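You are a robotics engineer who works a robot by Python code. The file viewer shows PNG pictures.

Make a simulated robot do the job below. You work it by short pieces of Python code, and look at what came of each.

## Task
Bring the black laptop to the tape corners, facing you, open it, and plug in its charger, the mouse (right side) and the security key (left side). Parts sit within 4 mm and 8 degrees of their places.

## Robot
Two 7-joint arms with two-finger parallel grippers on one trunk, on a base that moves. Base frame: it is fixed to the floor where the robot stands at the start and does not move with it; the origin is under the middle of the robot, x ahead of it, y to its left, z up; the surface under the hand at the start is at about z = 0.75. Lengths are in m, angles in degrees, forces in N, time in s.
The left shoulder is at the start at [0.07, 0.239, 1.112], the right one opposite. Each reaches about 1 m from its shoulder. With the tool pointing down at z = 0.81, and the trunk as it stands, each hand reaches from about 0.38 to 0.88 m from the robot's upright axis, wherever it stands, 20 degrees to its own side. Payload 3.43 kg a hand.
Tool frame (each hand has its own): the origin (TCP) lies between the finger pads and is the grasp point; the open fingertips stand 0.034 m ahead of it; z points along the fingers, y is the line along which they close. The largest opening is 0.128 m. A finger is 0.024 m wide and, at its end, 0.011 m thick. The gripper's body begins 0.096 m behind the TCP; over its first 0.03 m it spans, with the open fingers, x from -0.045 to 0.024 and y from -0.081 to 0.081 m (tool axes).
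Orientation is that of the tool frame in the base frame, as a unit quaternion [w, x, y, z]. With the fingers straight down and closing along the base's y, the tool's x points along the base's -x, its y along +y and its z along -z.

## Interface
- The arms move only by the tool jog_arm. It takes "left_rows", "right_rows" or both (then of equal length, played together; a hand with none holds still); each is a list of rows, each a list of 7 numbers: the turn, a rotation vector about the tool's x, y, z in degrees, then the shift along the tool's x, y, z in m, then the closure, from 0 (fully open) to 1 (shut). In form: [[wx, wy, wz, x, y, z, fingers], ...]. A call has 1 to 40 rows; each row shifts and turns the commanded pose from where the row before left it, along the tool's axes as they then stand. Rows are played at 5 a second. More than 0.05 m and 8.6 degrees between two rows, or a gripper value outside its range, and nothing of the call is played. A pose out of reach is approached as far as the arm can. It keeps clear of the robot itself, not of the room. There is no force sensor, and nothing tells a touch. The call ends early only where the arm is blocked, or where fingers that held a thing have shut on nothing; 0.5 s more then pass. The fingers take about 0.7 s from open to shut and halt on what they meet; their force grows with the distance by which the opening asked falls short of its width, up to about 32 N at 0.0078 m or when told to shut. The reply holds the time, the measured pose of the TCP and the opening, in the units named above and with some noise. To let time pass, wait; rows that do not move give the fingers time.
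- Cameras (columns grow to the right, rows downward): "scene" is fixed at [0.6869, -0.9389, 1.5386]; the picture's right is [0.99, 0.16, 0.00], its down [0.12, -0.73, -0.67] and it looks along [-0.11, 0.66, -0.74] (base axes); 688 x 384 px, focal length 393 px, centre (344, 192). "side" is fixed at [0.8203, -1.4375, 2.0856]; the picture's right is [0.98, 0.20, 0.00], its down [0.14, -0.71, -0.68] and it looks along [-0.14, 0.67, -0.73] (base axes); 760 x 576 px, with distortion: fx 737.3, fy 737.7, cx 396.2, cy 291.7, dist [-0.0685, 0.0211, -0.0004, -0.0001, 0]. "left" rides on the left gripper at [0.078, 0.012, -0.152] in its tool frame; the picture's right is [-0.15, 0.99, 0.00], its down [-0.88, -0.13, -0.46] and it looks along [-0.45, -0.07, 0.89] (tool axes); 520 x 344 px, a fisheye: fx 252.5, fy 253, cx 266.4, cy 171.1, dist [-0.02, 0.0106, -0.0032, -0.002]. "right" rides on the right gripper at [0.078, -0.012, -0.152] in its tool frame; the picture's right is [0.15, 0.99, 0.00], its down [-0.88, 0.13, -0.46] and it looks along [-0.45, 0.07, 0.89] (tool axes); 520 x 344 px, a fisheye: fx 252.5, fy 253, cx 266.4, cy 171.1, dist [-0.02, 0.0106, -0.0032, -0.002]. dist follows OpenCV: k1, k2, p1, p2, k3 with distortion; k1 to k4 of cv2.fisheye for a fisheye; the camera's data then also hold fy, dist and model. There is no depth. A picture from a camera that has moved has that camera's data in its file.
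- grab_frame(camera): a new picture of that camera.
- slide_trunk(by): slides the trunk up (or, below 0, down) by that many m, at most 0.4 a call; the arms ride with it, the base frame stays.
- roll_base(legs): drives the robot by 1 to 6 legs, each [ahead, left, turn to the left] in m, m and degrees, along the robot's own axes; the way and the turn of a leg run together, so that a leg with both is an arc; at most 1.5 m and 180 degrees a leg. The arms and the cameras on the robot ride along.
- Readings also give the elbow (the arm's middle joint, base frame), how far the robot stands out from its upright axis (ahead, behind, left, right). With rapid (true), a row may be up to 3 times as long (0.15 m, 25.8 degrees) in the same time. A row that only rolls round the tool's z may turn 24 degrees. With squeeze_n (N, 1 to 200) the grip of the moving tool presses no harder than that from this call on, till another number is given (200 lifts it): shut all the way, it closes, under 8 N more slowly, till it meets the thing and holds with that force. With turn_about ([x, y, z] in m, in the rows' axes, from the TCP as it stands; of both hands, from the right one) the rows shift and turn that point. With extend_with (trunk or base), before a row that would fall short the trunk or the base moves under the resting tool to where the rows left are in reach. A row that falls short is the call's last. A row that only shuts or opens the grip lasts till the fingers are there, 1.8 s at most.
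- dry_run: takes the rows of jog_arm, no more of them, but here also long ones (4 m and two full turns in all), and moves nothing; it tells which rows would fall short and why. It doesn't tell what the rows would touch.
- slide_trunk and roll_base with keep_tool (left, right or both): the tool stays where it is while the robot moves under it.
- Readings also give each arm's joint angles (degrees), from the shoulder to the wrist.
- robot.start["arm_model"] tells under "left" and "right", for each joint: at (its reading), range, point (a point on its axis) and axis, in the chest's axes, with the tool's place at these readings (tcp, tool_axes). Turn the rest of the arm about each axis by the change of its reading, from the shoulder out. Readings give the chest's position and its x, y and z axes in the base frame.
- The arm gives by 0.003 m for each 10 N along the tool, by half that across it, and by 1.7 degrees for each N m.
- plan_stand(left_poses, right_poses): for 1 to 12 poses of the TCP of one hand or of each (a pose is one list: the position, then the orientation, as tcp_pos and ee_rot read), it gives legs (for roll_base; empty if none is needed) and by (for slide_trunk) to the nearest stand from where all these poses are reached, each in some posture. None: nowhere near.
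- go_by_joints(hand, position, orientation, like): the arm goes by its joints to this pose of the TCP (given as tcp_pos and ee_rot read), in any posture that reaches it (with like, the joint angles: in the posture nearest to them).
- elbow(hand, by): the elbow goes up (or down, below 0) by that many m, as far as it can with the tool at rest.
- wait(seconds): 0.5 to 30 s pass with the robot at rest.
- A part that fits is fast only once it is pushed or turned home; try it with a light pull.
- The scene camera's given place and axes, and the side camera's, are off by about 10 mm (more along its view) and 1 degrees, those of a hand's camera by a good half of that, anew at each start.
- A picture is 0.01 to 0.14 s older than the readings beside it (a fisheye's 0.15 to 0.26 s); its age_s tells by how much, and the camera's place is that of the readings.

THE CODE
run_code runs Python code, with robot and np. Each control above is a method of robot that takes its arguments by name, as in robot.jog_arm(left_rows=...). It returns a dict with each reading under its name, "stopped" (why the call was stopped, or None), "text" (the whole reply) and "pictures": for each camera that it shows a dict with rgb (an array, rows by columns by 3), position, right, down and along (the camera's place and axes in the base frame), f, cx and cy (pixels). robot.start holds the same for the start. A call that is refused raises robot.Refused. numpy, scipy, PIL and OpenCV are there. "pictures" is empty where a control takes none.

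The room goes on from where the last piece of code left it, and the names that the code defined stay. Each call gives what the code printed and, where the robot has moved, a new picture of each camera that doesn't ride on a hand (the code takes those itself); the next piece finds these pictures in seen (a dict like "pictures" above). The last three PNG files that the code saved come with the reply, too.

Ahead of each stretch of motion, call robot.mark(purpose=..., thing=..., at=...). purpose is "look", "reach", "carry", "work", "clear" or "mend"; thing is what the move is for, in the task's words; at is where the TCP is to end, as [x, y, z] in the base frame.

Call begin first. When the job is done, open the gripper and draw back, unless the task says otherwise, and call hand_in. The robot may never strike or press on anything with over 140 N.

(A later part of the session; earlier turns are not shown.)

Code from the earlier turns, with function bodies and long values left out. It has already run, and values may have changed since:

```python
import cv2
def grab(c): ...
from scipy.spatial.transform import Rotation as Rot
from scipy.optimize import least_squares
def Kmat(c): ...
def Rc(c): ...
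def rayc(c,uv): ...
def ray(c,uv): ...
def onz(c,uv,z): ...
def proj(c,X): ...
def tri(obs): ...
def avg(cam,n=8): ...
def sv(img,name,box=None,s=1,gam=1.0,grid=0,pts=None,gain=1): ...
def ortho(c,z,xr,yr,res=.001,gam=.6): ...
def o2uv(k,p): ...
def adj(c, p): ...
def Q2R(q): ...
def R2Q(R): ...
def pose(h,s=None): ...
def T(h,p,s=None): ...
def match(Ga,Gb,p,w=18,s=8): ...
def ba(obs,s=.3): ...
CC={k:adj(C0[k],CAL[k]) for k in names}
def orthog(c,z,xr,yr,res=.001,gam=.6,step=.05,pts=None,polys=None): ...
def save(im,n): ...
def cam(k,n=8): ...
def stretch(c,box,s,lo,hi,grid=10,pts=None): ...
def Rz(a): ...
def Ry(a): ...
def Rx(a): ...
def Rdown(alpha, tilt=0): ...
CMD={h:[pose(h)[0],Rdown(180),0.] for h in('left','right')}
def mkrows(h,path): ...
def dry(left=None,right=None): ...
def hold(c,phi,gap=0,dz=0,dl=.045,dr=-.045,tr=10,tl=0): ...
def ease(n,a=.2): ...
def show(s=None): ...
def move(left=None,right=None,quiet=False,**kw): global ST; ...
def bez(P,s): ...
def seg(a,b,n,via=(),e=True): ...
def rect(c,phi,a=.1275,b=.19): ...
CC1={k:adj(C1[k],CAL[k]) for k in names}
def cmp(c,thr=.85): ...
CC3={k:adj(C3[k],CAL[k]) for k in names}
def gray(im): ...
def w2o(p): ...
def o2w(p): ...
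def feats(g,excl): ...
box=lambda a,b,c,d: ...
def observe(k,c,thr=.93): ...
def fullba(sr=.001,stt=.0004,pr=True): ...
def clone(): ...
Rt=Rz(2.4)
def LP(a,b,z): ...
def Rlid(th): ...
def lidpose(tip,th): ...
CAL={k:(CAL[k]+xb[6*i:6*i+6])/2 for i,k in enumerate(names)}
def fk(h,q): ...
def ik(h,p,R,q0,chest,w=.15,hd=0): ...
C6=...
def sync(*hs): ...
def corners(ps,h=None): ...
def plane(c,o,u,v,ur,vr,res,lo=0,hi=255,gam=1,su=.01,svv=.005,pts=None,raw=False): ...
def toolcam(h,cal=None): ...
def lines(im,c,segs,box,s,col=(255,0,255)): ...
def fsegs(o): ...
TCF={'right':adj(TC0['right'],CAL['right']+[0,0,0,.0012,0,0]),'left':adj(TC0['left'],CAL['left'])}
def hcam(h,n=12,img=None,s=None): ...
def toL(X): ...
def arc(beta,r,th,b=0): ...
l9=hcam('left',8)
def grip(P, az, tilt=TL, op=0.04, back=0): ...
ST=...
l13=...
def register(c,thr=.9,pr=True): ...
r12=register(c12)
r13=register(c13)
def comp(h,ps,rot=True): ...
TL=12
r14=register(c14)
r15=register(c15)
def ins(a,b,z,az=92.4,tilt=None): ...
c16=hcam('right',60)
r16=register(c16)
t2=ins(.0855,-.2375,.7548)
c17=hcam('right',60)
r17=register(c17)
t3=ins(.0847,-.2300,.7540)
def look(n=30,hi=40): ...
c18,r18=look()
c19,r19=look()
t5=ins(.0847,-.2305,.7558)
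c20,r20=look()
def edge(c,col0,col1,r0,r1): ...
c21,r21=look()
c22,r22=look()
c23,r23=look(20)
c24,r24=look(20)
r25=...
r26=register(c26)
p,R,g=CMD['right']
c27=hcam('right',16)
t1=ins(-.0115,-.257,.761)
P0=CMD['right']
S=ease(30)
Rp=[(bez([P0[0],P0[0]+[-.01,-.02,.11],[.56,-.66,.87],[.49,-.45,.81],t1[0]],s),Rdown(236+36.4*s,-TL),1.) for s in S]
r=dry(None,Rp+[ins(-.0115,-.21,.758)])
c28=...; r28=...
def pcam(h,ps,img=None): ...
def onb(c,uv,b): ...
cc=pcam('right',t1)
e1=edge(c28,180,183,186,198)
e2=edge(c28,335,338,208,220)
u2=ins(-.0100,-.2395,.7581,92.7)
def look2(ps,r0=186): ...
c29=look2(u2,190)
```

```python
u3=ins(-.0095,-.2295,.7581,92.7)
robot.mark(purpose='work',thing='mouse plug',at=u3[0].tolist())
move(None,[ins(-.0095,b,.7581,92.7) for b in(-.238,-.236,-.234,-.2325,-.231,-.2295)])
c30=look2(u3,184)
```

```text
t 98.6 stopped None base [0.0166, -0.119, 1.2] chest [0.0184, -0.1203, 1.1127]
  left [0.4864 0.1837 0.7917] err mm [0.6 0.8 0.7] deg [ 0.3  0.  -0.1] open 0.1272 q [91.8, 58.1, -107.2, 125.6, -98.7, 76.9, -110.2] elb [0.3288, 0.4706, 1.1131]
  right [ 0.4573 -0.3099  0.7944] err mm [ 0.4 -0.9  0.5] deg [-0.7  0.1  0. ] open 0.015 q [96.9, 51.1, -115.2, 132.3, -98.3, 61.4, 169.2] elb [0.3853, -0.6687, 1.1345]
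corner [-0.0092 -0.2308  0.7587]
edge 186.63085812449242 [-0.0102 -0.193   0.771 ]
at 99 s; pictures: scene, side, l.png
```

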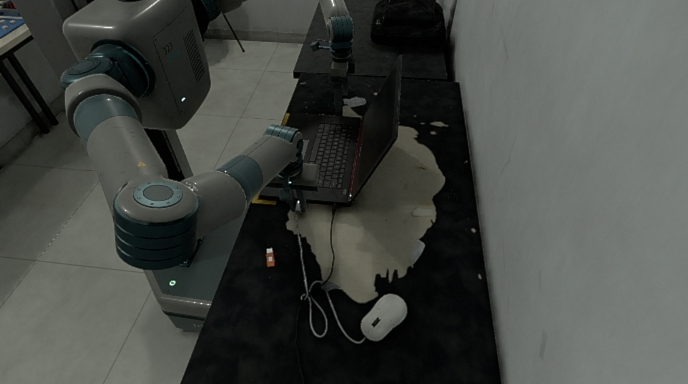

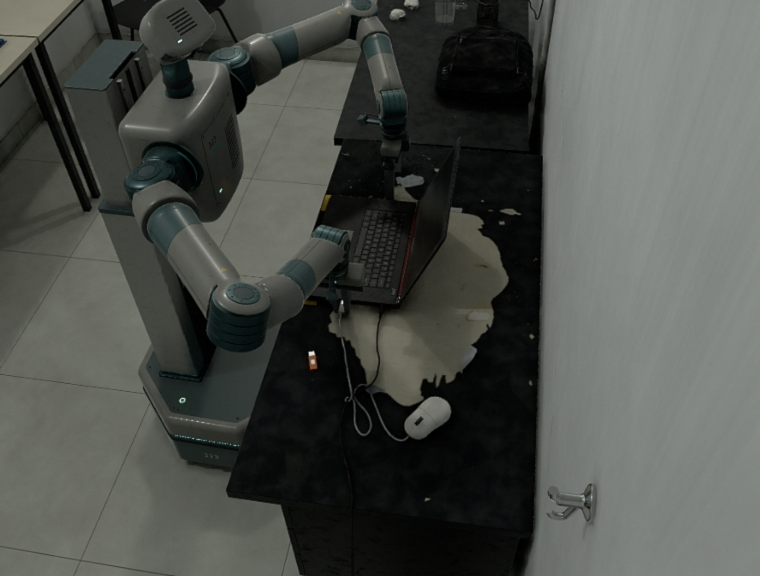

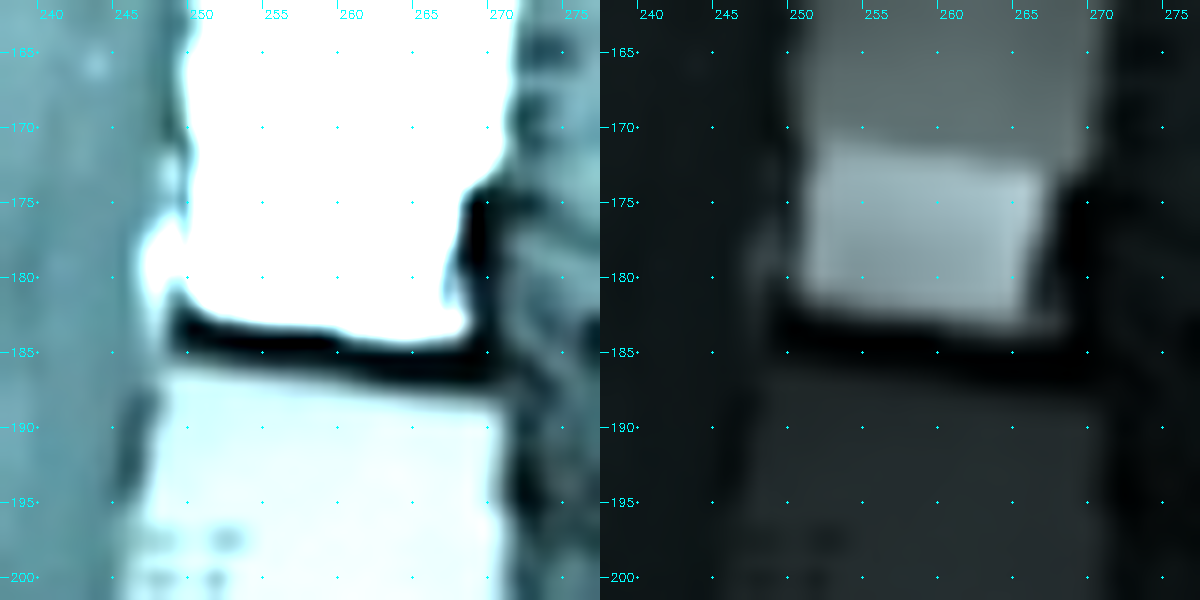

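```python
for c in(c29,c30): print(c['rgb'][176:192,246:271].mean(2).round().astype(int))
```

```text
[[ 16  17  25  36  35  78 136 149 149 149 150 151 153 155 156 158 161 163 167 171 159 104  37   3   4]
 [ 16  22  37  48  41  83 142 151 150 150 152 153 155 157 158 160 163 165 170 171 147  90  31   1   2]
 [ 17  29  48  55  53  93 148 153 151 151 153 154 156 158 159 162 164 167 172 172 129  71  21   0   1]
 [ 18  32  53  56  69 110 153 156 153 153 154 156 158 159 161 163 165 169 176 175 118  56  13   0   1]
 [ 17  31  46  42  68 114 153 155 155 156 158 160 161 163 164 167 169 173 180 178 111  45   8   0   3]
 [ 16  27  37  25  46  88 123 129 138 147 153 156 162 166 168 170 173 177 182 174 100  34   3   1   5]
 [ 16  23  30  18  20  46  73  82  97 113 122 126 136 145 150 155 160 168 175 162  88  23   1   1   5]
 [ 17  23  30  20   9  12  24  30  38  47  52  55  66  78  90 100 112 131 145 133  70  16   0   1   3]
 [ 16  20  25  17   7   2   2   2   3   3   4   6  16  26  35  43  51  64  74  68  34   5   0   1   1]
 [ 16  18  21  16   8   2   2   2   2   2   1   1   2   3   5   7  10  15  20  22   9   1   1   1   1]
 [ 16  16  17  15   9   6   8  11   9   6   4   2   1   1   1   1   1   3  10  16   8   1   1   1   2]
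 [ 16  14  10   8   8  11  17  22  19  13   8   2   2   2   3   4   5  10  16  18   8   2   1   1   4]
 [ 15  10   5   3   3   5   8  11   9   6   3   2   4   7  10  14  18  23  24  17   7   2   1   1   3]
 [ 12   7   3   1   1   2   2   2   2   1   1   1   3   5   8  11  14  18  18  10   3   1   1   2   3]
 [ 11   5   2   1   1   1   1   1   1   1   1   1   1   1   2   2   3   4   4   2   1   1   1   1   2]
 [ 10   6   6   5   5   4   4   4   3   2   1   1   1   1   1   0   0   1   1   1   1   1   1   1   1]]
[[ 16  17  23  32  28  63 112 123 125 125 126 128 131 132 134 136 138 140 144 149 139  91  32   1   2]
 [ 16  21  32  41  33  66 114 121 121 121 122 123 126 128 130 131 133 136 141 145 124  76  25   0   1]
 [ 16  27  43  48  41  72 117 120 117 116 118 119 121 123 126 127 129 133 139 141 104  55  15   0   1]
 [ 17  31  49  49  49  79 118 119 114 113 115 117 119 121 123 125 128 132 137 136  88  40  11   1   2]
 [ 17  29  43  34  41  77 114 115 112 112 114 116 118 121 122 125 128 131 136 132  77  31  17   5   3]
 [ 16  26  35  22  27  57  88  93  97 103 108 110 115 119 122 124 126 129 131 124  68  28  23   8   4]
 [ 16  22  29  16  12  29  49  55  66  77  85  88  94  99 103 109 112 114 116 108  63  35  30  11   3]
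 [ 16  21  25  11   3   5  14  17  24  30  34  36  39  42  49  62  68  75  82  80  60  48  39  14   3]
 [ 16  19  22  10   3   1   1   1   1   2   2   2   2   3  10  22  27  32  38  37  30  26  20   4   1]
 [ 16  18  19  13   9   7   5   4   2   2   1   1   2   1   2   3   4   5   6   6   5   4   3   1   1]
 [ 15  16  19  20  19  18  16  13  12  10   9   8   7   6   5   4   2   1   1   1   1   1   1   1   1]
 [ 15  16  20  26  28  28  27  26  25  24  23  21  20  18  16  13  10   7   5   4   4   4   3   2   4]
 [ 13  12  17  26  29  29  29  29  29  29  29  28  28  28  27  25  24  23  21  20  18  17  16  14  13]
 [ 12  11  18  26  29  29  30  30  30  31  31  30  31  31  31  31  31  31  30  29  28  27  26  26  23]
 [ 10  12  22  29  30  30  30  31  31  31  31  31  31  32  31  32  32  33  33  33  32  32  32  32  30]
 [ 10  14  25  30  30  30  31  31  32  32  32  32  32  32  32  32  33  33  33  33  32  32  33  33  30]]
at 99 s; pictures: none, as the robot has not moved
```

```python
u4=ins(-.0097,-.2280,.7562,92.7)
move(None,[ins(-.0096,-.2325,.7578,92.7),ins(-.0097,-.2335,.7562,92.7)]+[ins(-.0097,b,.7562,92.7) for b in(-.2325,-.231,-.2295,-.228)])
c31=look2(u4,181)
print(c31['rgb'][174:190,246:271].mean(2).round().astype(int))
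```

```text
t 100.1 stopped None base [0.0167, -0.1189, 1.2] chest [0.0187, -0.1202, 1.1127]
  left [0.4865 0.1837 0.7917] err mm [0.7 0.8 0.7] deg [ 0.3  0.  -0.1] open 0.1273 q [91.8, 58.2, -107.2, 125.6, -98.7, 76.9, -110.3] elb [0.3288, 0.4706, 1.1131]
  right [ 0.459 -0.31   0.791] err mm [ 2.4 -2.5 -1. ] deg [-0.5 -0.3 -0.4] open 0.015 q [96.4, 51.3, -115.1, 132.6, -99.3, 61.3, 169.9] elb [0.3816, -0.6692, 1.1326]
corner [-0.0073 -0.2309  0.7553]
edge 183.1859493720767 [-0.01   -0.193   0.7668]
[[ 17  16  19  25  24  61 110 125 129 130 131 132 135 138 140 142 143 143 145 150 148 110  58  25  10]
 [ 17  17  18  23  23  62 111 122 125 127 127 129 132 135 137 139 141 143 147 151 144  98  39   4   3]
 [ 16  17  25  35  29  61 107 117 120 122 122 124 127 129 131 133 135 138 142 147 137  89  32   1   2]
 [ 16  22  36  47  36  62 107 114 114 114 115 117 120 122 124 126 128 131 136 141 121  74  24   0   1]
 [ 17  29  48  54  43  67 109 113 107 105 108 110 113 115 117 120 121 124 128 130  97  52  14   0   1]
 [ 17  33  53  54  50  74 109 109 100  98 102 106 108 110 113 115 118 119 118 115  76  35   8   0   2]
 [ 17  30  46  36  39  69 102 103  94  94 100 103 105 107 110 113 115 113 109 105  64  27  11   2   2]
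 [ 16  26  37  23  23  49  75  81  81  88  97 101 103 105 108 111 109 105 100  92  52  22  14   4   3]
 [ 16  23  32  18  10  22  39  49  58  72  86  90  91  93  95  97  94  91  85  69  36  17  16   5   3]
 [ 16  22  28  14   3   3  10  17  25  40  54  58  58  58  59  61  61  63  58  35  15  13  16   5   2]
 [ 15  20  24  10   2   1   1   2   5  13  22  24  24  24  24  25  26  28  27  14  11  14  13   4   2]
 [ 15  17  19   8   1   1   1   1   1   2   3   3   3   3   3   4   4   4   6   6   8   9   7   2   1]
 [ 15  16  16   8   4   2   2   1   1   1   0   0   0   0   1   1   1   1   1   1   2   2   2   0   1]
 [ 15  15  14  14  11   9   7   5   4   4   3   2   2   1   1   1   1   1   1   1   1   1   1   1   4]
 [ 14  13  15  21  23  22  21  19  18  17  15  14  12   9   7   5   3   3   3   2   2   2   2   1   3]
 [ 12  12  18  26  28  28  28  28  27  26  25  24  22  21  19  17  15  14  12  11  10   7   6   3   4]]
at 100 s; pictures: scene, side, l.png
```

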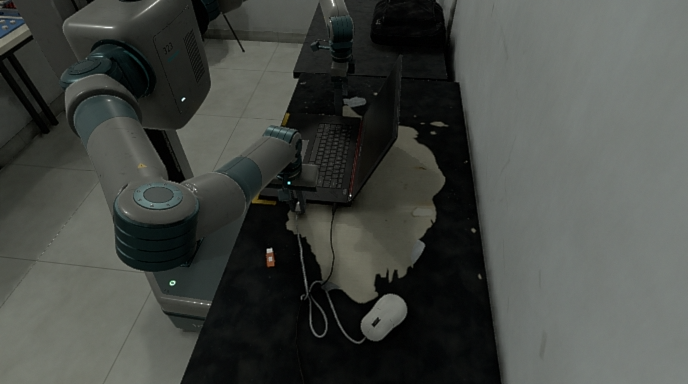

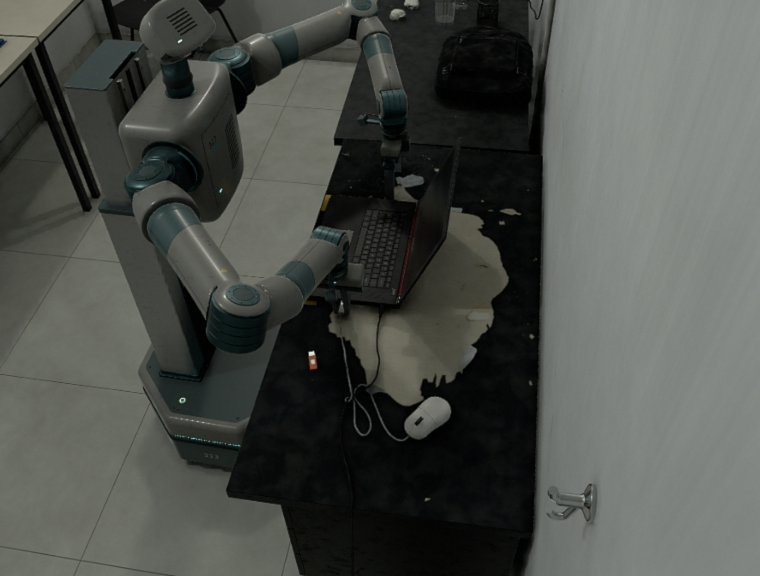

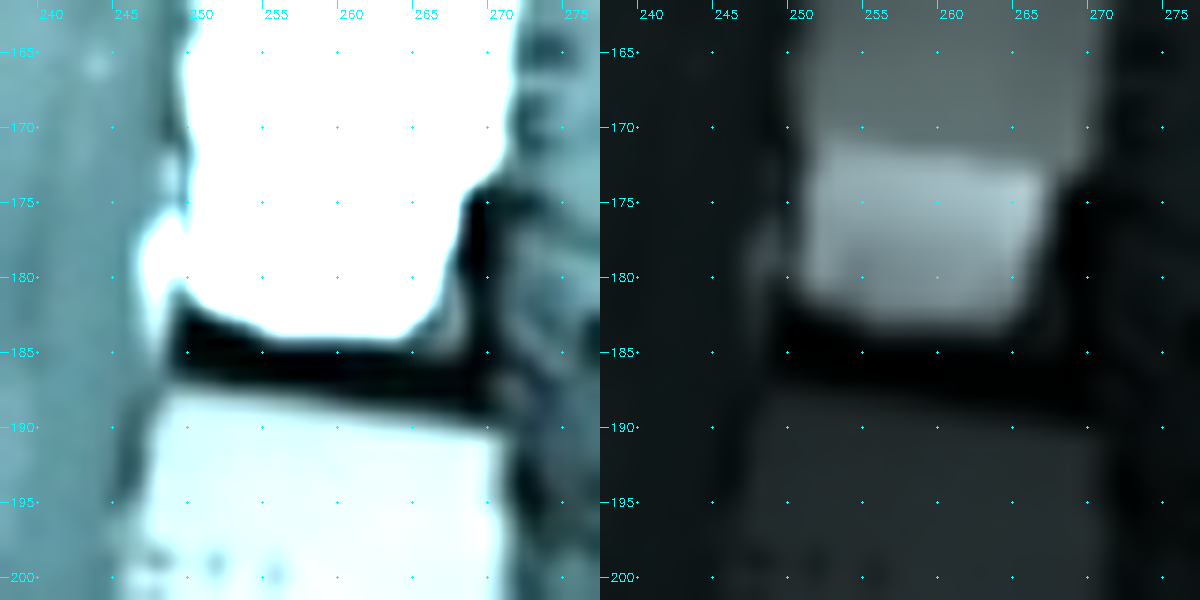

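```python
def lin(c): c=dict(c);c['rgb']=np.array(c['rgb'],np.float32);return c
ims=[plane(r,LP(0,-.193,0),Rt[:,0],[0,0,1],(-.033,.007),(.746,.773),.0001,raw=True)[0] for r in(r16,r17,r18,r19,r20,r21,r22,r23,r24)]
def cen(im):
    g=im[75:200,60:340];bl=np.clip(g[...,2]-g[...,0]-2,0,None);ys,xs=np.mgrid[75:200,60:340]
    v=im[20:110,300:400].mean((1,2));dv=np.abs(np.diff(v))**2;top=20+(np.arange(len(dv))*dv).sum()/dv.sum()
    pr=np.clip(im[int(top)+40:int(top)+125].mean(2).max(0)-5,0,6);xx=np.where(pr[60:340]>3)[0]+60
    return (xx.min()+xx.max())/2,top,(xx.max()-xx.min())*.1
st=[]
for im in ims:
    x_,y_,w_=cen(im);print(round(x_),round(y_,1),w_);st.append(cv2.warpAffine(im,np.float32([[1,0,200-x_],[0,1,50-y_]]),im.shape[1::-1],borderMode=cv2.BORDER_REPLICATE))
M=np.mean(st,0)
print(M[115:145,100:300:5].mean((0,2)).round(0));print(M[30:230:5,160:240].mean(1).round(0).T)
save(np.vstack([sv(M*255/40,None,None,3,.8,50)]+[np.hstack([sv(s*255/40,None,None,1,.8) for s in st[i:i+3]]) for i in(0,3)]),'l')
print(c28['rgb'][192:206,243:267].mean(2).round().astype(int))
```

```text
204 49.1 15.600000000000001
198 53.5 16.3
201 55.2 16.2
212 58.6 15.700000000000001
198 52.1 15.9
198 51.4 15.9
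200 54.6 16.5
212 45.0 16.1
212 47.3 16.2
[ 2.  2.  2.  4.  6.  9. 12. 13. 12.  9.  8.  7.  7.  7.  8.  8.  8.  7.  7.  6.  6.  6.  6.  6.  7.  7.  8.  9. 10. 13. 18. 24. 28. 27. 21. 13.  6.  3.  2.
  2.]
[[27. 25. 23. 19. 14.  8.  4.  1.  0.  0.  0.  2.  4.  6.  9. 12. 13. 12.  9.  6.  3.  1.  0.  1.  3.  5.  7.  9.  9.  8.  6.  4.  2.  2.  4.  7. 10. 13. 15.
  17.]
 [33. 31. 28. 24. 18. 12.  7.  3.  2.  2.  2.  3.  6.  9. 12. 15. 16. 15. 12.  8.  5.  3.  2.  3.  5.  7.  9. 11. 11. 10.  8.  6.  4.  4.  6. 10. 13. 16. 19.
  20.]
 [34. 32. 29. 25. 19. 12.  7.  4.  2.  2.  2.  4.  6.  9. 13. 16. 18. 17. 15. 11.  8.  7.  6.  7.  9. 11. 12. 13. 13. 11.  9.  6.  4.  3.  5.  7. 11. 13. 15.
  17.]]
[[16 16 14  9  4  5  8 11 11 12 12 13 15 19 20 18 18 18 16 13  8  4  2  1]
 [16 16 14  8  3  2  3  3  3  3  3  3  5  8 10 10 10 10  9  6  3  2  2  2]
 [16 15 12  7  3  3  9 13 15 15 12  8  4  2  2  2  2  2  2  1  2  2  3  2]
 [16 14  9  4  3  6 17 25 28 28 24 16  7  2  1  3  5  9 11  4  2  2  2  3]
 [15 14  7  4  4  4  8 12 14 14 12  7  4  2  3  9 17 27 33 18  4  2  2  2]
 [15 14 10 12 14  7  5  5  5  3  3  3  2  2  3  7 13 24 36 20  5  2  2  3]
 [15 14 12 20 25 19 17 15  9  3  2  3  3  2  3  3  5 19 36 20  4  2  2  3]
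 [15 14 12 20 28 27 26 24 16  5  2  2  4  8 13 14 13 23 42 24  5  2  3  2]
 [15 14 11 10 12 12 11 10  6  3  2  3  9 21 31 32 28 31 42 24  5  2  2  2]
 [15 14 11  7  3  2  2  2  3  2  3  2  6 13 20 20 18 19 25 13  3  2  2  3]
 [15 14 15 10  4  2  1  2  2  2  2  2  2  3  4  4  3  4  6  3  1  2  2  2]
 [15 17 21 18 12  9  8  7  6  4  3  2  2  1  1  1  1  1  1  2  2  2  2  2]
 [16 21 28 29 25 24 23 21 18 14 10  7  5  5  4  4  3  2  2  2  1  1  2  2]
 [18 26 33 34 32 31 31 30 28 26 25 23 22 20 19 18 16 13  9  7  5  4  4  4]]
at 100 s; pictures: l.png
```

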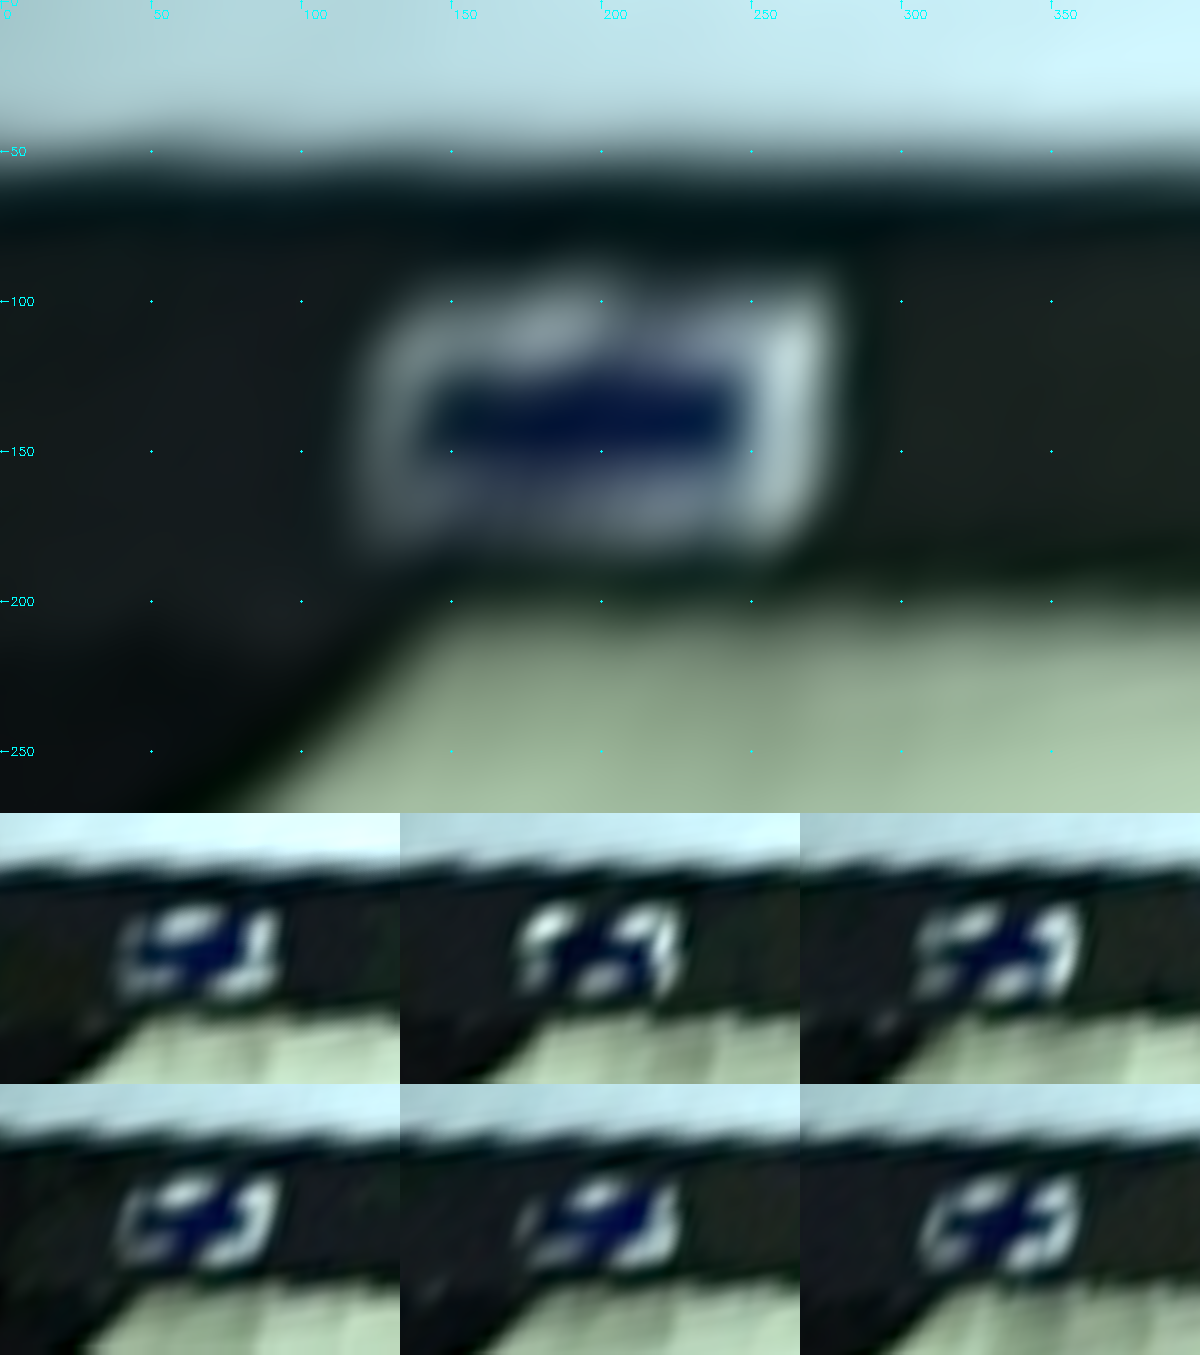

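```python
u5=ins(-.0108,-.2350,.7570,93.0)
robot.mark(purpose='mend',thing='mouse plug',at=u5[0].tolist())
move(None,[ins(-.0099,-.2325,.7563,92.8),u5])
c32=look2(u5,186)
print(c32['rgb'][178:192,246:271].mean(2).round().astype(int))
```

```text
t 100.8 stopped None base [0.0166, -0.1188, 1.2] chest [0.0195, -0.12, 1.112]
  left [0.4864 0.1839 0.7915] err mm [0.6 1.  0.5] deg [ 0.2 -0.1 -0.1] open 0.1277 q [91.8, 58.1, -107.2, 125.6, -98.7, 76.9, -110.2] elb [0.3288, 0.4706, 1.1131]
  right [ 0.4553 -0.3115  0.7929] err mm [-0.5  3.1  0.1] deg [ 0.3 -0.  -0.2] open 0.015 q [96.4, 52.3, -115.0, 132.8, -98.6, 60.9, 168.4] elb [0.3812, -0.6765, 1.1308]
corner [-0.0112 -0.2317  0.7571]
edge 188.54733328981357 [-0.0122 -0.193   0.7662]
[[ 16  26  44  51  50  84 130 134 130 129 130 133 135 137 139 141 144 147 151 152 115  63  18   0   1]
 [ 16  30  49  52  58  91 131 133 129 125 125 130 133 136 138 140 142 144 146 145 100  49  12   0   2]
 [ 17  29  44  40  57  94 128 130 126 124 124 130 133 135 137 140 142 142 142 139  83  31   3   0   4]
 [ 16  25  36  32  53  83 106 107 110 116 125 130 133 135 137 140 139 138 137 131  71  19   0   1   5]
 [ 15  22  30  28  41  58  68  68  79  97 112 116 118 119 123 125 123 126 129 117  61  14   0   1   4]
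 [ 15  21  26  15  15  21  24  26  41  60  74  75  72  74  79  81  84  98 109  92  46   9   1   1   3]
 [ 15  19  23   9   2   2   2   3  13  25  32  31  29  30  33  35  40  56  67  50  21   3   1   1   2]
 [ 15  17  19   7   2   1   1   1   2   3   5   4   4   4   5   6   9  22  29  16   4   1   1   1   1]
 [ 15  16  16   9   4   3   2   1   1   1   1   0   0   0   0   1   1   3   5   1   1   1   1   1   2]
 [ 15  15  15  15  13  11   8   6   4   3   3   2   2   2   1   1   1   1   1   0   1   1   1   1   5]
 [ 14  13  15  22  25  24  22  21  19  17  16  15  13  10   7   5   3   3   3   2   2   2   1   1   3]
 [ 12  12  19  27  30  30  29  28  27  26  26  25  24  22  20  18  16  14  14  12  10   9   6   3   4]
 [ 11  13  24  29  31  31  31  31  31  31  31  31  31  31  31  30  28  26  25  24  22  20  18  15  12]
 [ 10  14  26  30  32  32  32  32  32  32  32  31  32  32  33  33  33  32  32  32  31  31  31  31  27]]
at 101 s; pictures: scene, side, l.png
```

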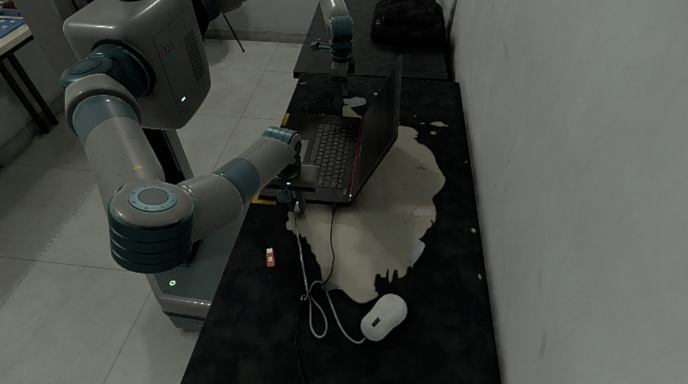

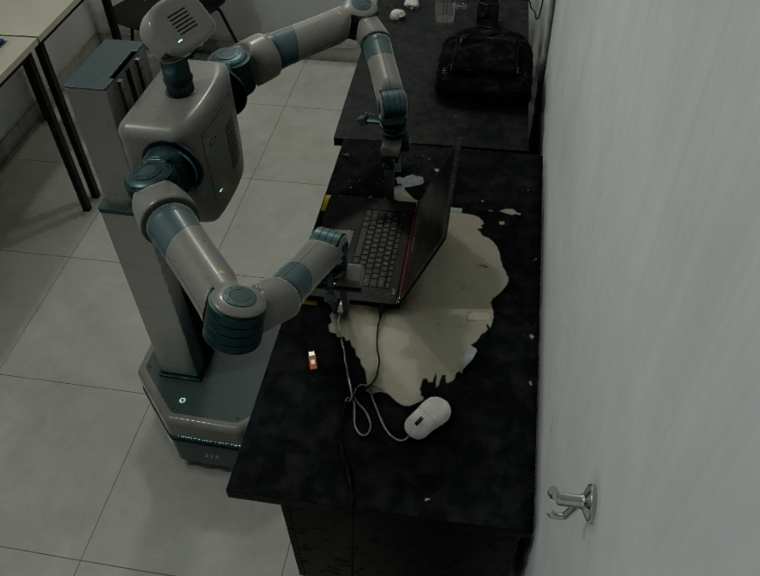

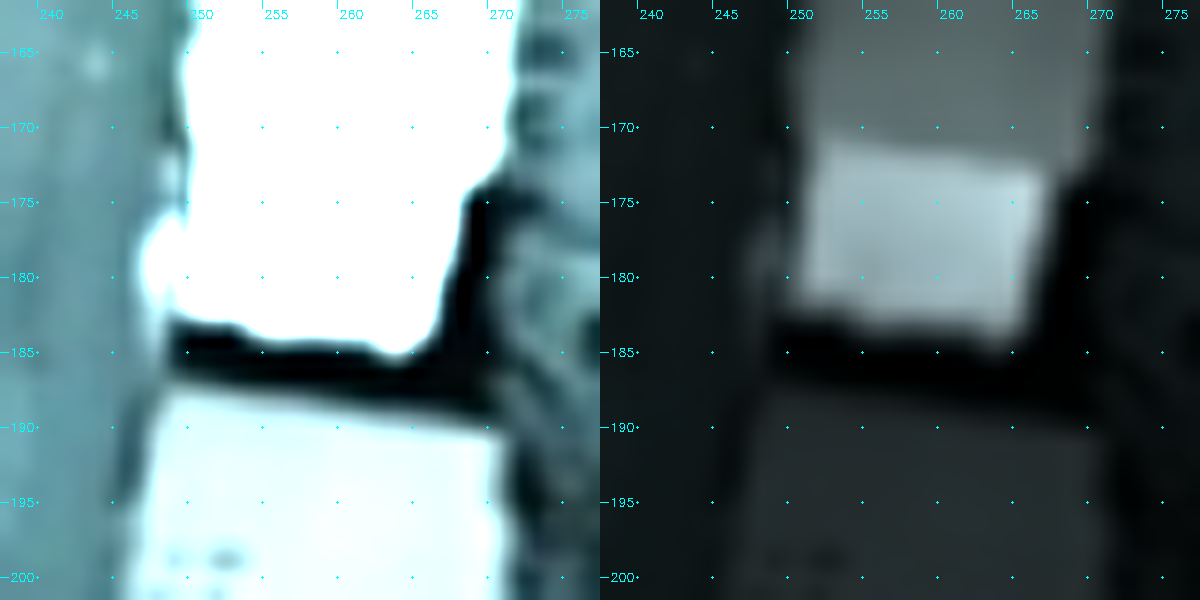

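```python
def lapfit(c,ps,ref,psr,regs,h='right',zt=.768):
    # shift (a,b,z) of the hand against its commanded pose, from the laptop's top, relative to a reference view
    X=np.vstack([np.array([LP(a,b,zt) for a in np.arange(a0,a1,.0008) for b in np.arange(b0,b1,.0008)]) for a0,a1,b0,b1 in regs])
    n=np.cumsum([0]+[len(np.arange(a0,a1,.0008))*len(np.arange(b0,b1,.0008)) for a0,a1,b0,b1 in regs])
    from scipy.ndimage import map_coordinates
    def prep(c):
        g=np.sqrt(c['rgb'].mean(2).astype(np.float32)+2);return cv2.GaussianBlur(g,(0,0),.8)-cv2.GaussianBlur(g,(0,0),4)
    def samp(g,ps): uv=proj(pcam(h,ps),X);return map_coordinates(g,[uv[:,1],uv[:,0]],order=1)
    v0=samp(prep(ref),psr);g=prep(c)
    def mk(x):
        dR=Rot.from_rotvec(Rt@x[3:]).as_matrix();tp=ps[0]+ps[1]@[-.025,0,.039]
        return (tp+dR@(ps[0]-tp)+Rt@x[:3],dR@ps[1])
    s=least_squares(lambda x:np.r_[samp(g,mk(x*1e-3))-v0,x[3:]*.05],np.zeros(6)+.01,diff_step=None,jac=lambda x:np.stack([(np.r_[samp(g,mk((x+e)*1e-3)),(x+e)[3:]*.05]-np.r_[samp(g,mk((x-e)*1e-3)),(x-e)[3:]*.05])/.4 for e in np.eye(6)*.2],1),loss='soft_l1',f_scale=.1)
    return s.x,s.cost
regs=[(.05,.125,-.193,-.11),(-.127,-.09,-.196,-.14)]
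for n_,c,ps in(('28',c28,t1),('29',c29,u2),('30',c30,u3),('31',c31,u4),('32',c32,u5)):
    x,cs=lapfit(c,ps,c29,u2,regs);print(n_,x.round(2),round(cs,1),'corner',(toL(ps[0]+ps[1]@[.012,0,.034])*1e3+x[:3]).round(2))
```

```text
28 [ 0.85  0.53 -1.03  3.49  2.32  7.35] 72.7 corner [ -10.65 -256.47  759.97]
29 [ 0. -0.  0. -0.  0.  0.] 0.0 corner [ -10.  -239.5  758.1]
30 [  1.25  -3.03  -0.14 -12.37  -1.4   -1.13] 58.4 corner [  -8.25 -232.53  757.96]
31 [ 1.38 -4.49 -0.39 -3.62 -9.53  6.07] 51.5 corner [  -8.32 -232.49  755.81]
32 [ 0.17  1.11  0.43  2.26 -8.06  3.28] 58.3 corner [ -10.63 -233.89  757.43]
at 101 s; pictures: none, as the robot has not moved
```

```python
u6=ins(-.0101,-.2280,.7566,93.0)
robot.mark(purpose='work',thing='mouse plug',at=u6[0].tolist())
move(None,[ins(-.0101,b,.7566,93.) for b in(-.2347,-.2337,-.2325,-.2312,-.2297,-.228)])
c33=look2(u6,183)
x,cs=lapfit(c33,u6,c29,u2,regs);print(x.round(2),round(cs,1),'corner',(toL(u6[0]+u6[1]@[.012,0,.034])*1e3+x[:3]).round(2))
print(c33['rgb'][174:190,246:271].mean(2).round().astype(int))
```

```text
t 102.5 stopped None base [0.0166, -0.119, 1.2] chest [0.019, -0.1208, 1.1131]
  left [0.4864 0.1836 0.7917] err mm [0.6 0.7 0.7] deg [ 0.3 -0.1 -0.1] open 0.1274 q [91.8, 58.1, -107.2, 125.6, -98.7, 76.9, -110.2] elb [0.3288, 0.4706, 1.1131]
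  right [ 0.457  -0.3099  0.7914] err mm [ 0.8 -2.3 -1. ] deg [-0.6 -0.3 -0.5] open 0.015 q [96.2, 51.4, -114.7, 132.7, -99.1, 61.6, 169.8] elb [0.3827, -0.6712, 1.1322]
corner [-0.0093 -0.2308  0.7557]
edge 183.80401075641032 [-0.0106 -0.193   0.7679]
[ 0.59 -4.49  0.14 -7.21 -9.85 -0.52] 51.1 corner [  -9.51 -232.49  756.74]
[[ 17  17  19  24  22  55 103 126 133 134 135 137 140 142 144 146 146 147 149 153 151 113  58  25   9]
 [ 17  16  19  23  23  62 112 127 130 131 132 134 137 139 141 143 145 147 150 154 148 101  40   4   2]
 [ 16  17  26  37  31  63 112 123 126 126 128 130 132 135 137 138 140 142 146 151 142  92  33   1   1]
 [ 16  22  37  49  38  66 112 120 122 122 122 124 126 129 130 132 134 136 141 146 126  77  26   1   2]
 [ 17  29  48  54  45  72 114 120 119 118 116 118 120 122 123 126 128 131 137 140 105  57  16   0   2]
 [ 17  33  52  54  50  77 114 117 116 114 112 114 116 116 116 122 126 129 134 133  92  46  10   0   2]
 [ 17  31  46  36  43  76 111 115 113 111 110 112 114 113 113 119 123 127 131 128  84  39   8   0   3]
 [ 17  27  37  22  29  58  88  97  99 101 104 107 107 109 113 118 122 124 126 120  73  28   3   1   4]
 [ 17  24  31  16  14  31  52  63  69  76  83  88  86  90 100 107 109 113 116 105  58  18   1   0   4]
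 [ 17  23  28  13   3   7  16  22  26  30  37  46  41  44  58  69  73  82  90  78  43  13   1   1   2]
 [ 17  21  23   9   2   1   1   1   1   2   6  14  10  12  21  29  32  39  46  42  22   6   1   1   2]
 [ 17  19  19   8   2   1   2   1   1   1   1   2   2   1   3   5   5   7  11  13   6   1   1   1   1]
 [ 17  18  17  12   9   8   7   7   5   4   3   2   1   1   1   1   1   0   1   1   0   0   1   1   2]
 [ 15  16  18  21  21  20  19  18  15  13  10   7   6   5   4   3   3   2   1   0   0   0   0   0   3]
 [ 14  13  17  25  27  27  27  27  26  24  23  22  21  19  19  17  15  13  10   7   5   3   2   2   4]
 [ 12  12  19  27  29  30  30  30  30  30  30  30  29  28  28  27  26  24  22  19  18  16  14  13  13]]
at 102 s; pictures: scene, side, l.png
```

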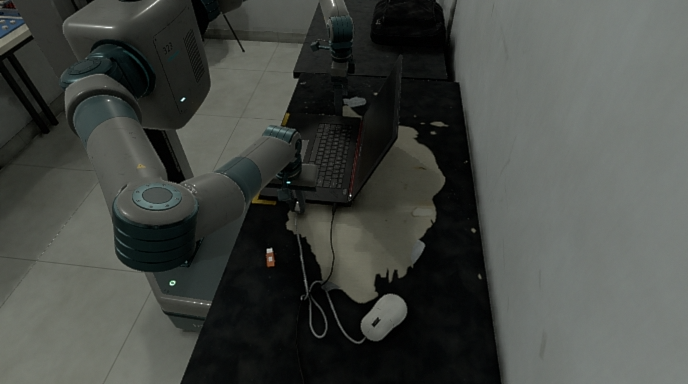

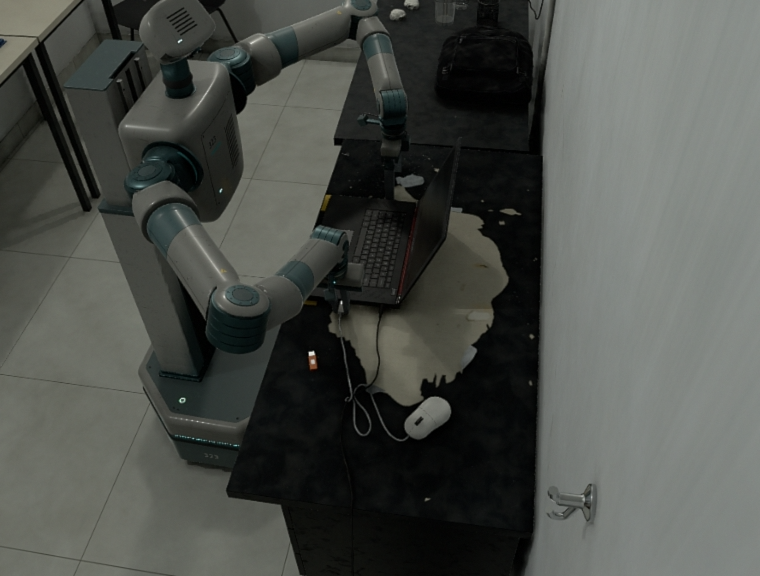

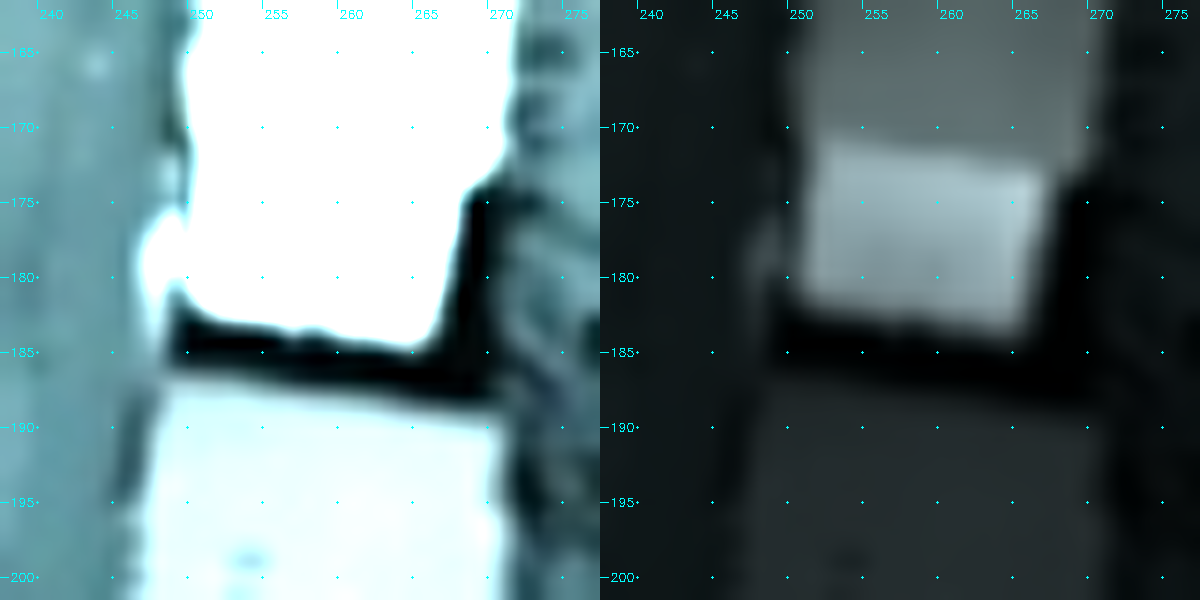

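```python
u7=ins(-.0101,-.2280,.7555,93.0)
move(None,[ins(-.0101,b,z,93.) for b,z in((-.2305,.7565),(-.2312,.7561),(-.2312,.7557),(-.2312,.7553),(-.2305,.7553),(-.2293,.7554),(-.228,.7555))])
def trk(c,ps):
    x,cs=lapfit(c,ps,c29,u2,regs);print(x.round(2),round(cs,1),'corner',(toL(ps[0]+ps[1]@[.012,0,.034])*1e3+x[:3]).round(2))
c34=look2(u7,184);trk(c34,u7)
print(c34['rgb'][174:191,246:271].mean(2).round().astype(int))
```

```text
t 104.4 stopped None base [0.0167, -0.119, 1.2] chest [0.0182, -0.1209, 1.1144]
  left [0.4864 0.1836 0.7918] err mm [0.6 0.7 0.8] deg [ 0.3  0.  -0.1] open 0.1274 q [91.7, 58.1, -107.3, 125.5, -98.9, 76.9, -110.2] elb [0.3273, 0.4704, 1.1132]
  right [ 0.4564 -0.3096  0.7926] err mm [ 0.2 -2.   1.3] deg [-1.  -0.3 -0.7] open 0.015 q [96.7, 50.9, -115.6, 132.6, -99.4, 61.2, 170.2] elb [0.3853, -0.6683, 1.135]
corner [-0.0099 -0.2306  0.7569]
edge 184.7017353886924 [-0.0107 -0.193   0.7678]
[  0.84  -4.48   0.26 -12.19 -11.07  -3.13] 63.9 corner [  -9.26 -232.48  755.76]
[[ 17  18  20  26  22  53 100 123 129 132 133 135 138 141 143 146 146 146 148 153 151 112  58  25   9]
 [ 17  18  20  24  24  60 108 123 127 129 129 131 135 137 140 142 144 146 150 154 147 100  40   4   2]
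 [ 17  18  26  39  31  61 107 118 121 123 123 125 129 131 134 136 138 140 145 150 140  91  33   1   2]
 [ 17  23  38  51  37  62 107 114 115 115 116 118 121 124 126 129 131 133 139 143 122  75  24   0   1]
 [ 18  30  50  56  43  67 109 113 107 106 109 111 113 116 119 122 123 126 130 132  98  53  14   0   1]
 [ 18  34  55  56  48  71 108 109 100  98 103 106 109 112 114 117 120 121 120 117  78  35   6   0   1]
 [ 18  32  47  36  38  68 102 102  94  93 100 103 106 109 111 115 117 115 111 106  66  27   4   0   3]
 [ 18  28  38  22  24  53  83  82  80  87  97 101 104 106 109 111 111 106 101  93  55  21   2   1   3]
 [ 17  24  31  17  12  31  52  51  56  71  86  90  92  94  97  98  95  92  86  70  41  18   2   1   3]
 [ 17  24  29  14   3   8  18  17  24  39  55  60  60  60  61  62  62  63  59  38  28  19   4   0   2]
 [ 18  22  25  11   2   1   2   2   4  13  23  26  26  25  25  26  27  29  29  21  24  18   4   1   2]
 [ 17  20  20   8   1   1   1   1   1   2   3   3   4   4   4   4   4   5   8  12  16  11   3   1   1]
 [ 17  18  17   9   4   2   2   2   1   1   0   0   0   1   1   1   1   1   2   2   3   2   1   1   2]
 [ 16  15  15  14  11   9   6   5   5   4   3   2   2   2   1   1   2   2   1   0   1   1   1   1   3]
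 [ 15  13  15  22  24  23  22  20  19  18  16  14  12   9   7   5   4   3   3   2   2   2   2   1   3]
 [ 13  12  19  27  30  30  30  29  28  27  26  25  23  21  20  19  16  15  14  12  11   9   6   3   3]
 [ 11  13  23  29  31  32  32  33  32  32  31  31  30  31  30  30  28  27  26  25  23  21  18  15  13]]
at 104 s; pictures: scene, side, l.png
```

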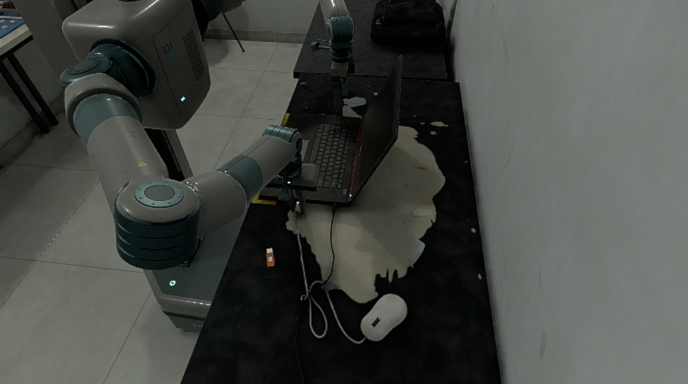

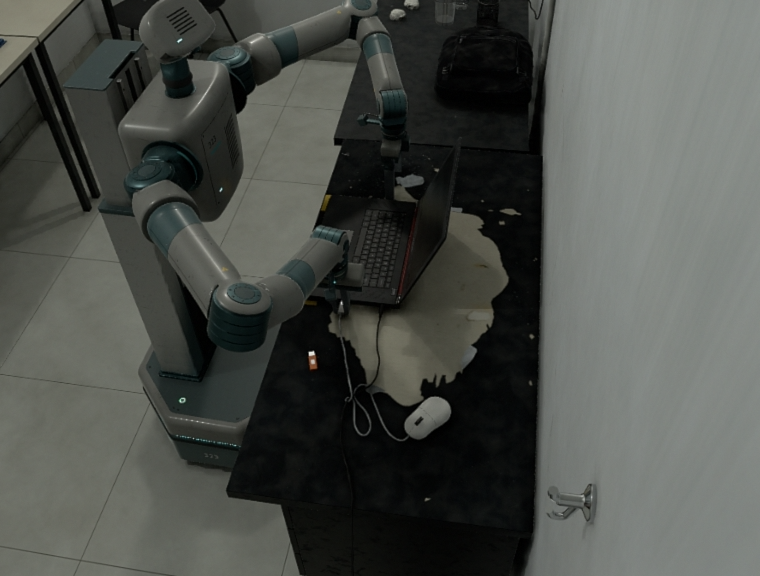

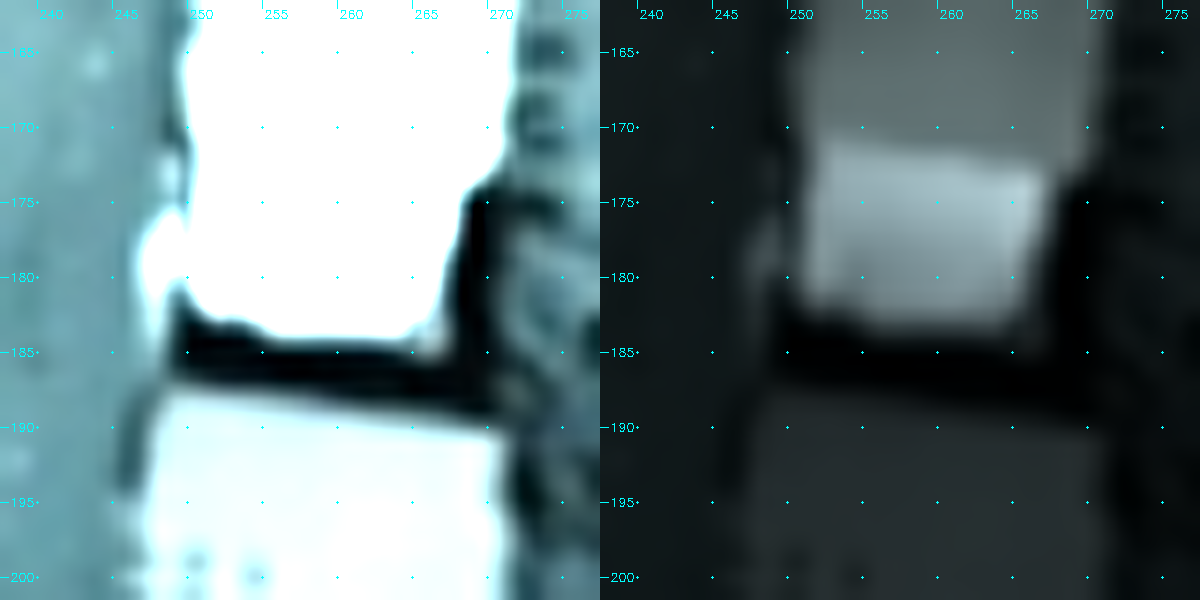

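```python
tipw=np.array([.792,-.589,.7533])
tiles=[]
def tile(c,X,w=16,s=11,lo=0,hi=160):
    u,v=np.round(proj(c,X)).astype(int);im=np.pad(c['rgb'],((60,60),(60,60),(0,0)))
    u=int(np.clip(u,-40,c['rgb'].shape[1]+40));v=int(np.clip(v,-40,c['rgb'].shape[0]+40))
    return sv((im-lo)*255/(hi-lo),None,(u+60-w,v+60-w,u+60+w,v+60+w),s,.8)
kt=np.array([.419,-.441,.754])
row1=[tile(c,tipw) for c in(r13,r14,r15,r12)]
row2=[tile(c,tipw) for c in(CC['left'],CC3['left'],r26,r25)]
row3=[tile(c,kt,hi=255) for c in(CC['left'],CC1['left'],r16,r28)]
save(np.vstack([np.hstack(r) for r in(row1,row2,row3)]),'l')
lp=LP(.017,.188,.759)
save(np.vstack([plane(c,LP(0,.1885,0),Rt[:,0],[0,0,1],(-.02,.06),(.745,.775),.0001,0,30,.8) for c in(adj(C6['left'],CAL['left']),l9,l13)]),'s')
```

```text
at 104 s; pictures: l.png, s.png
```

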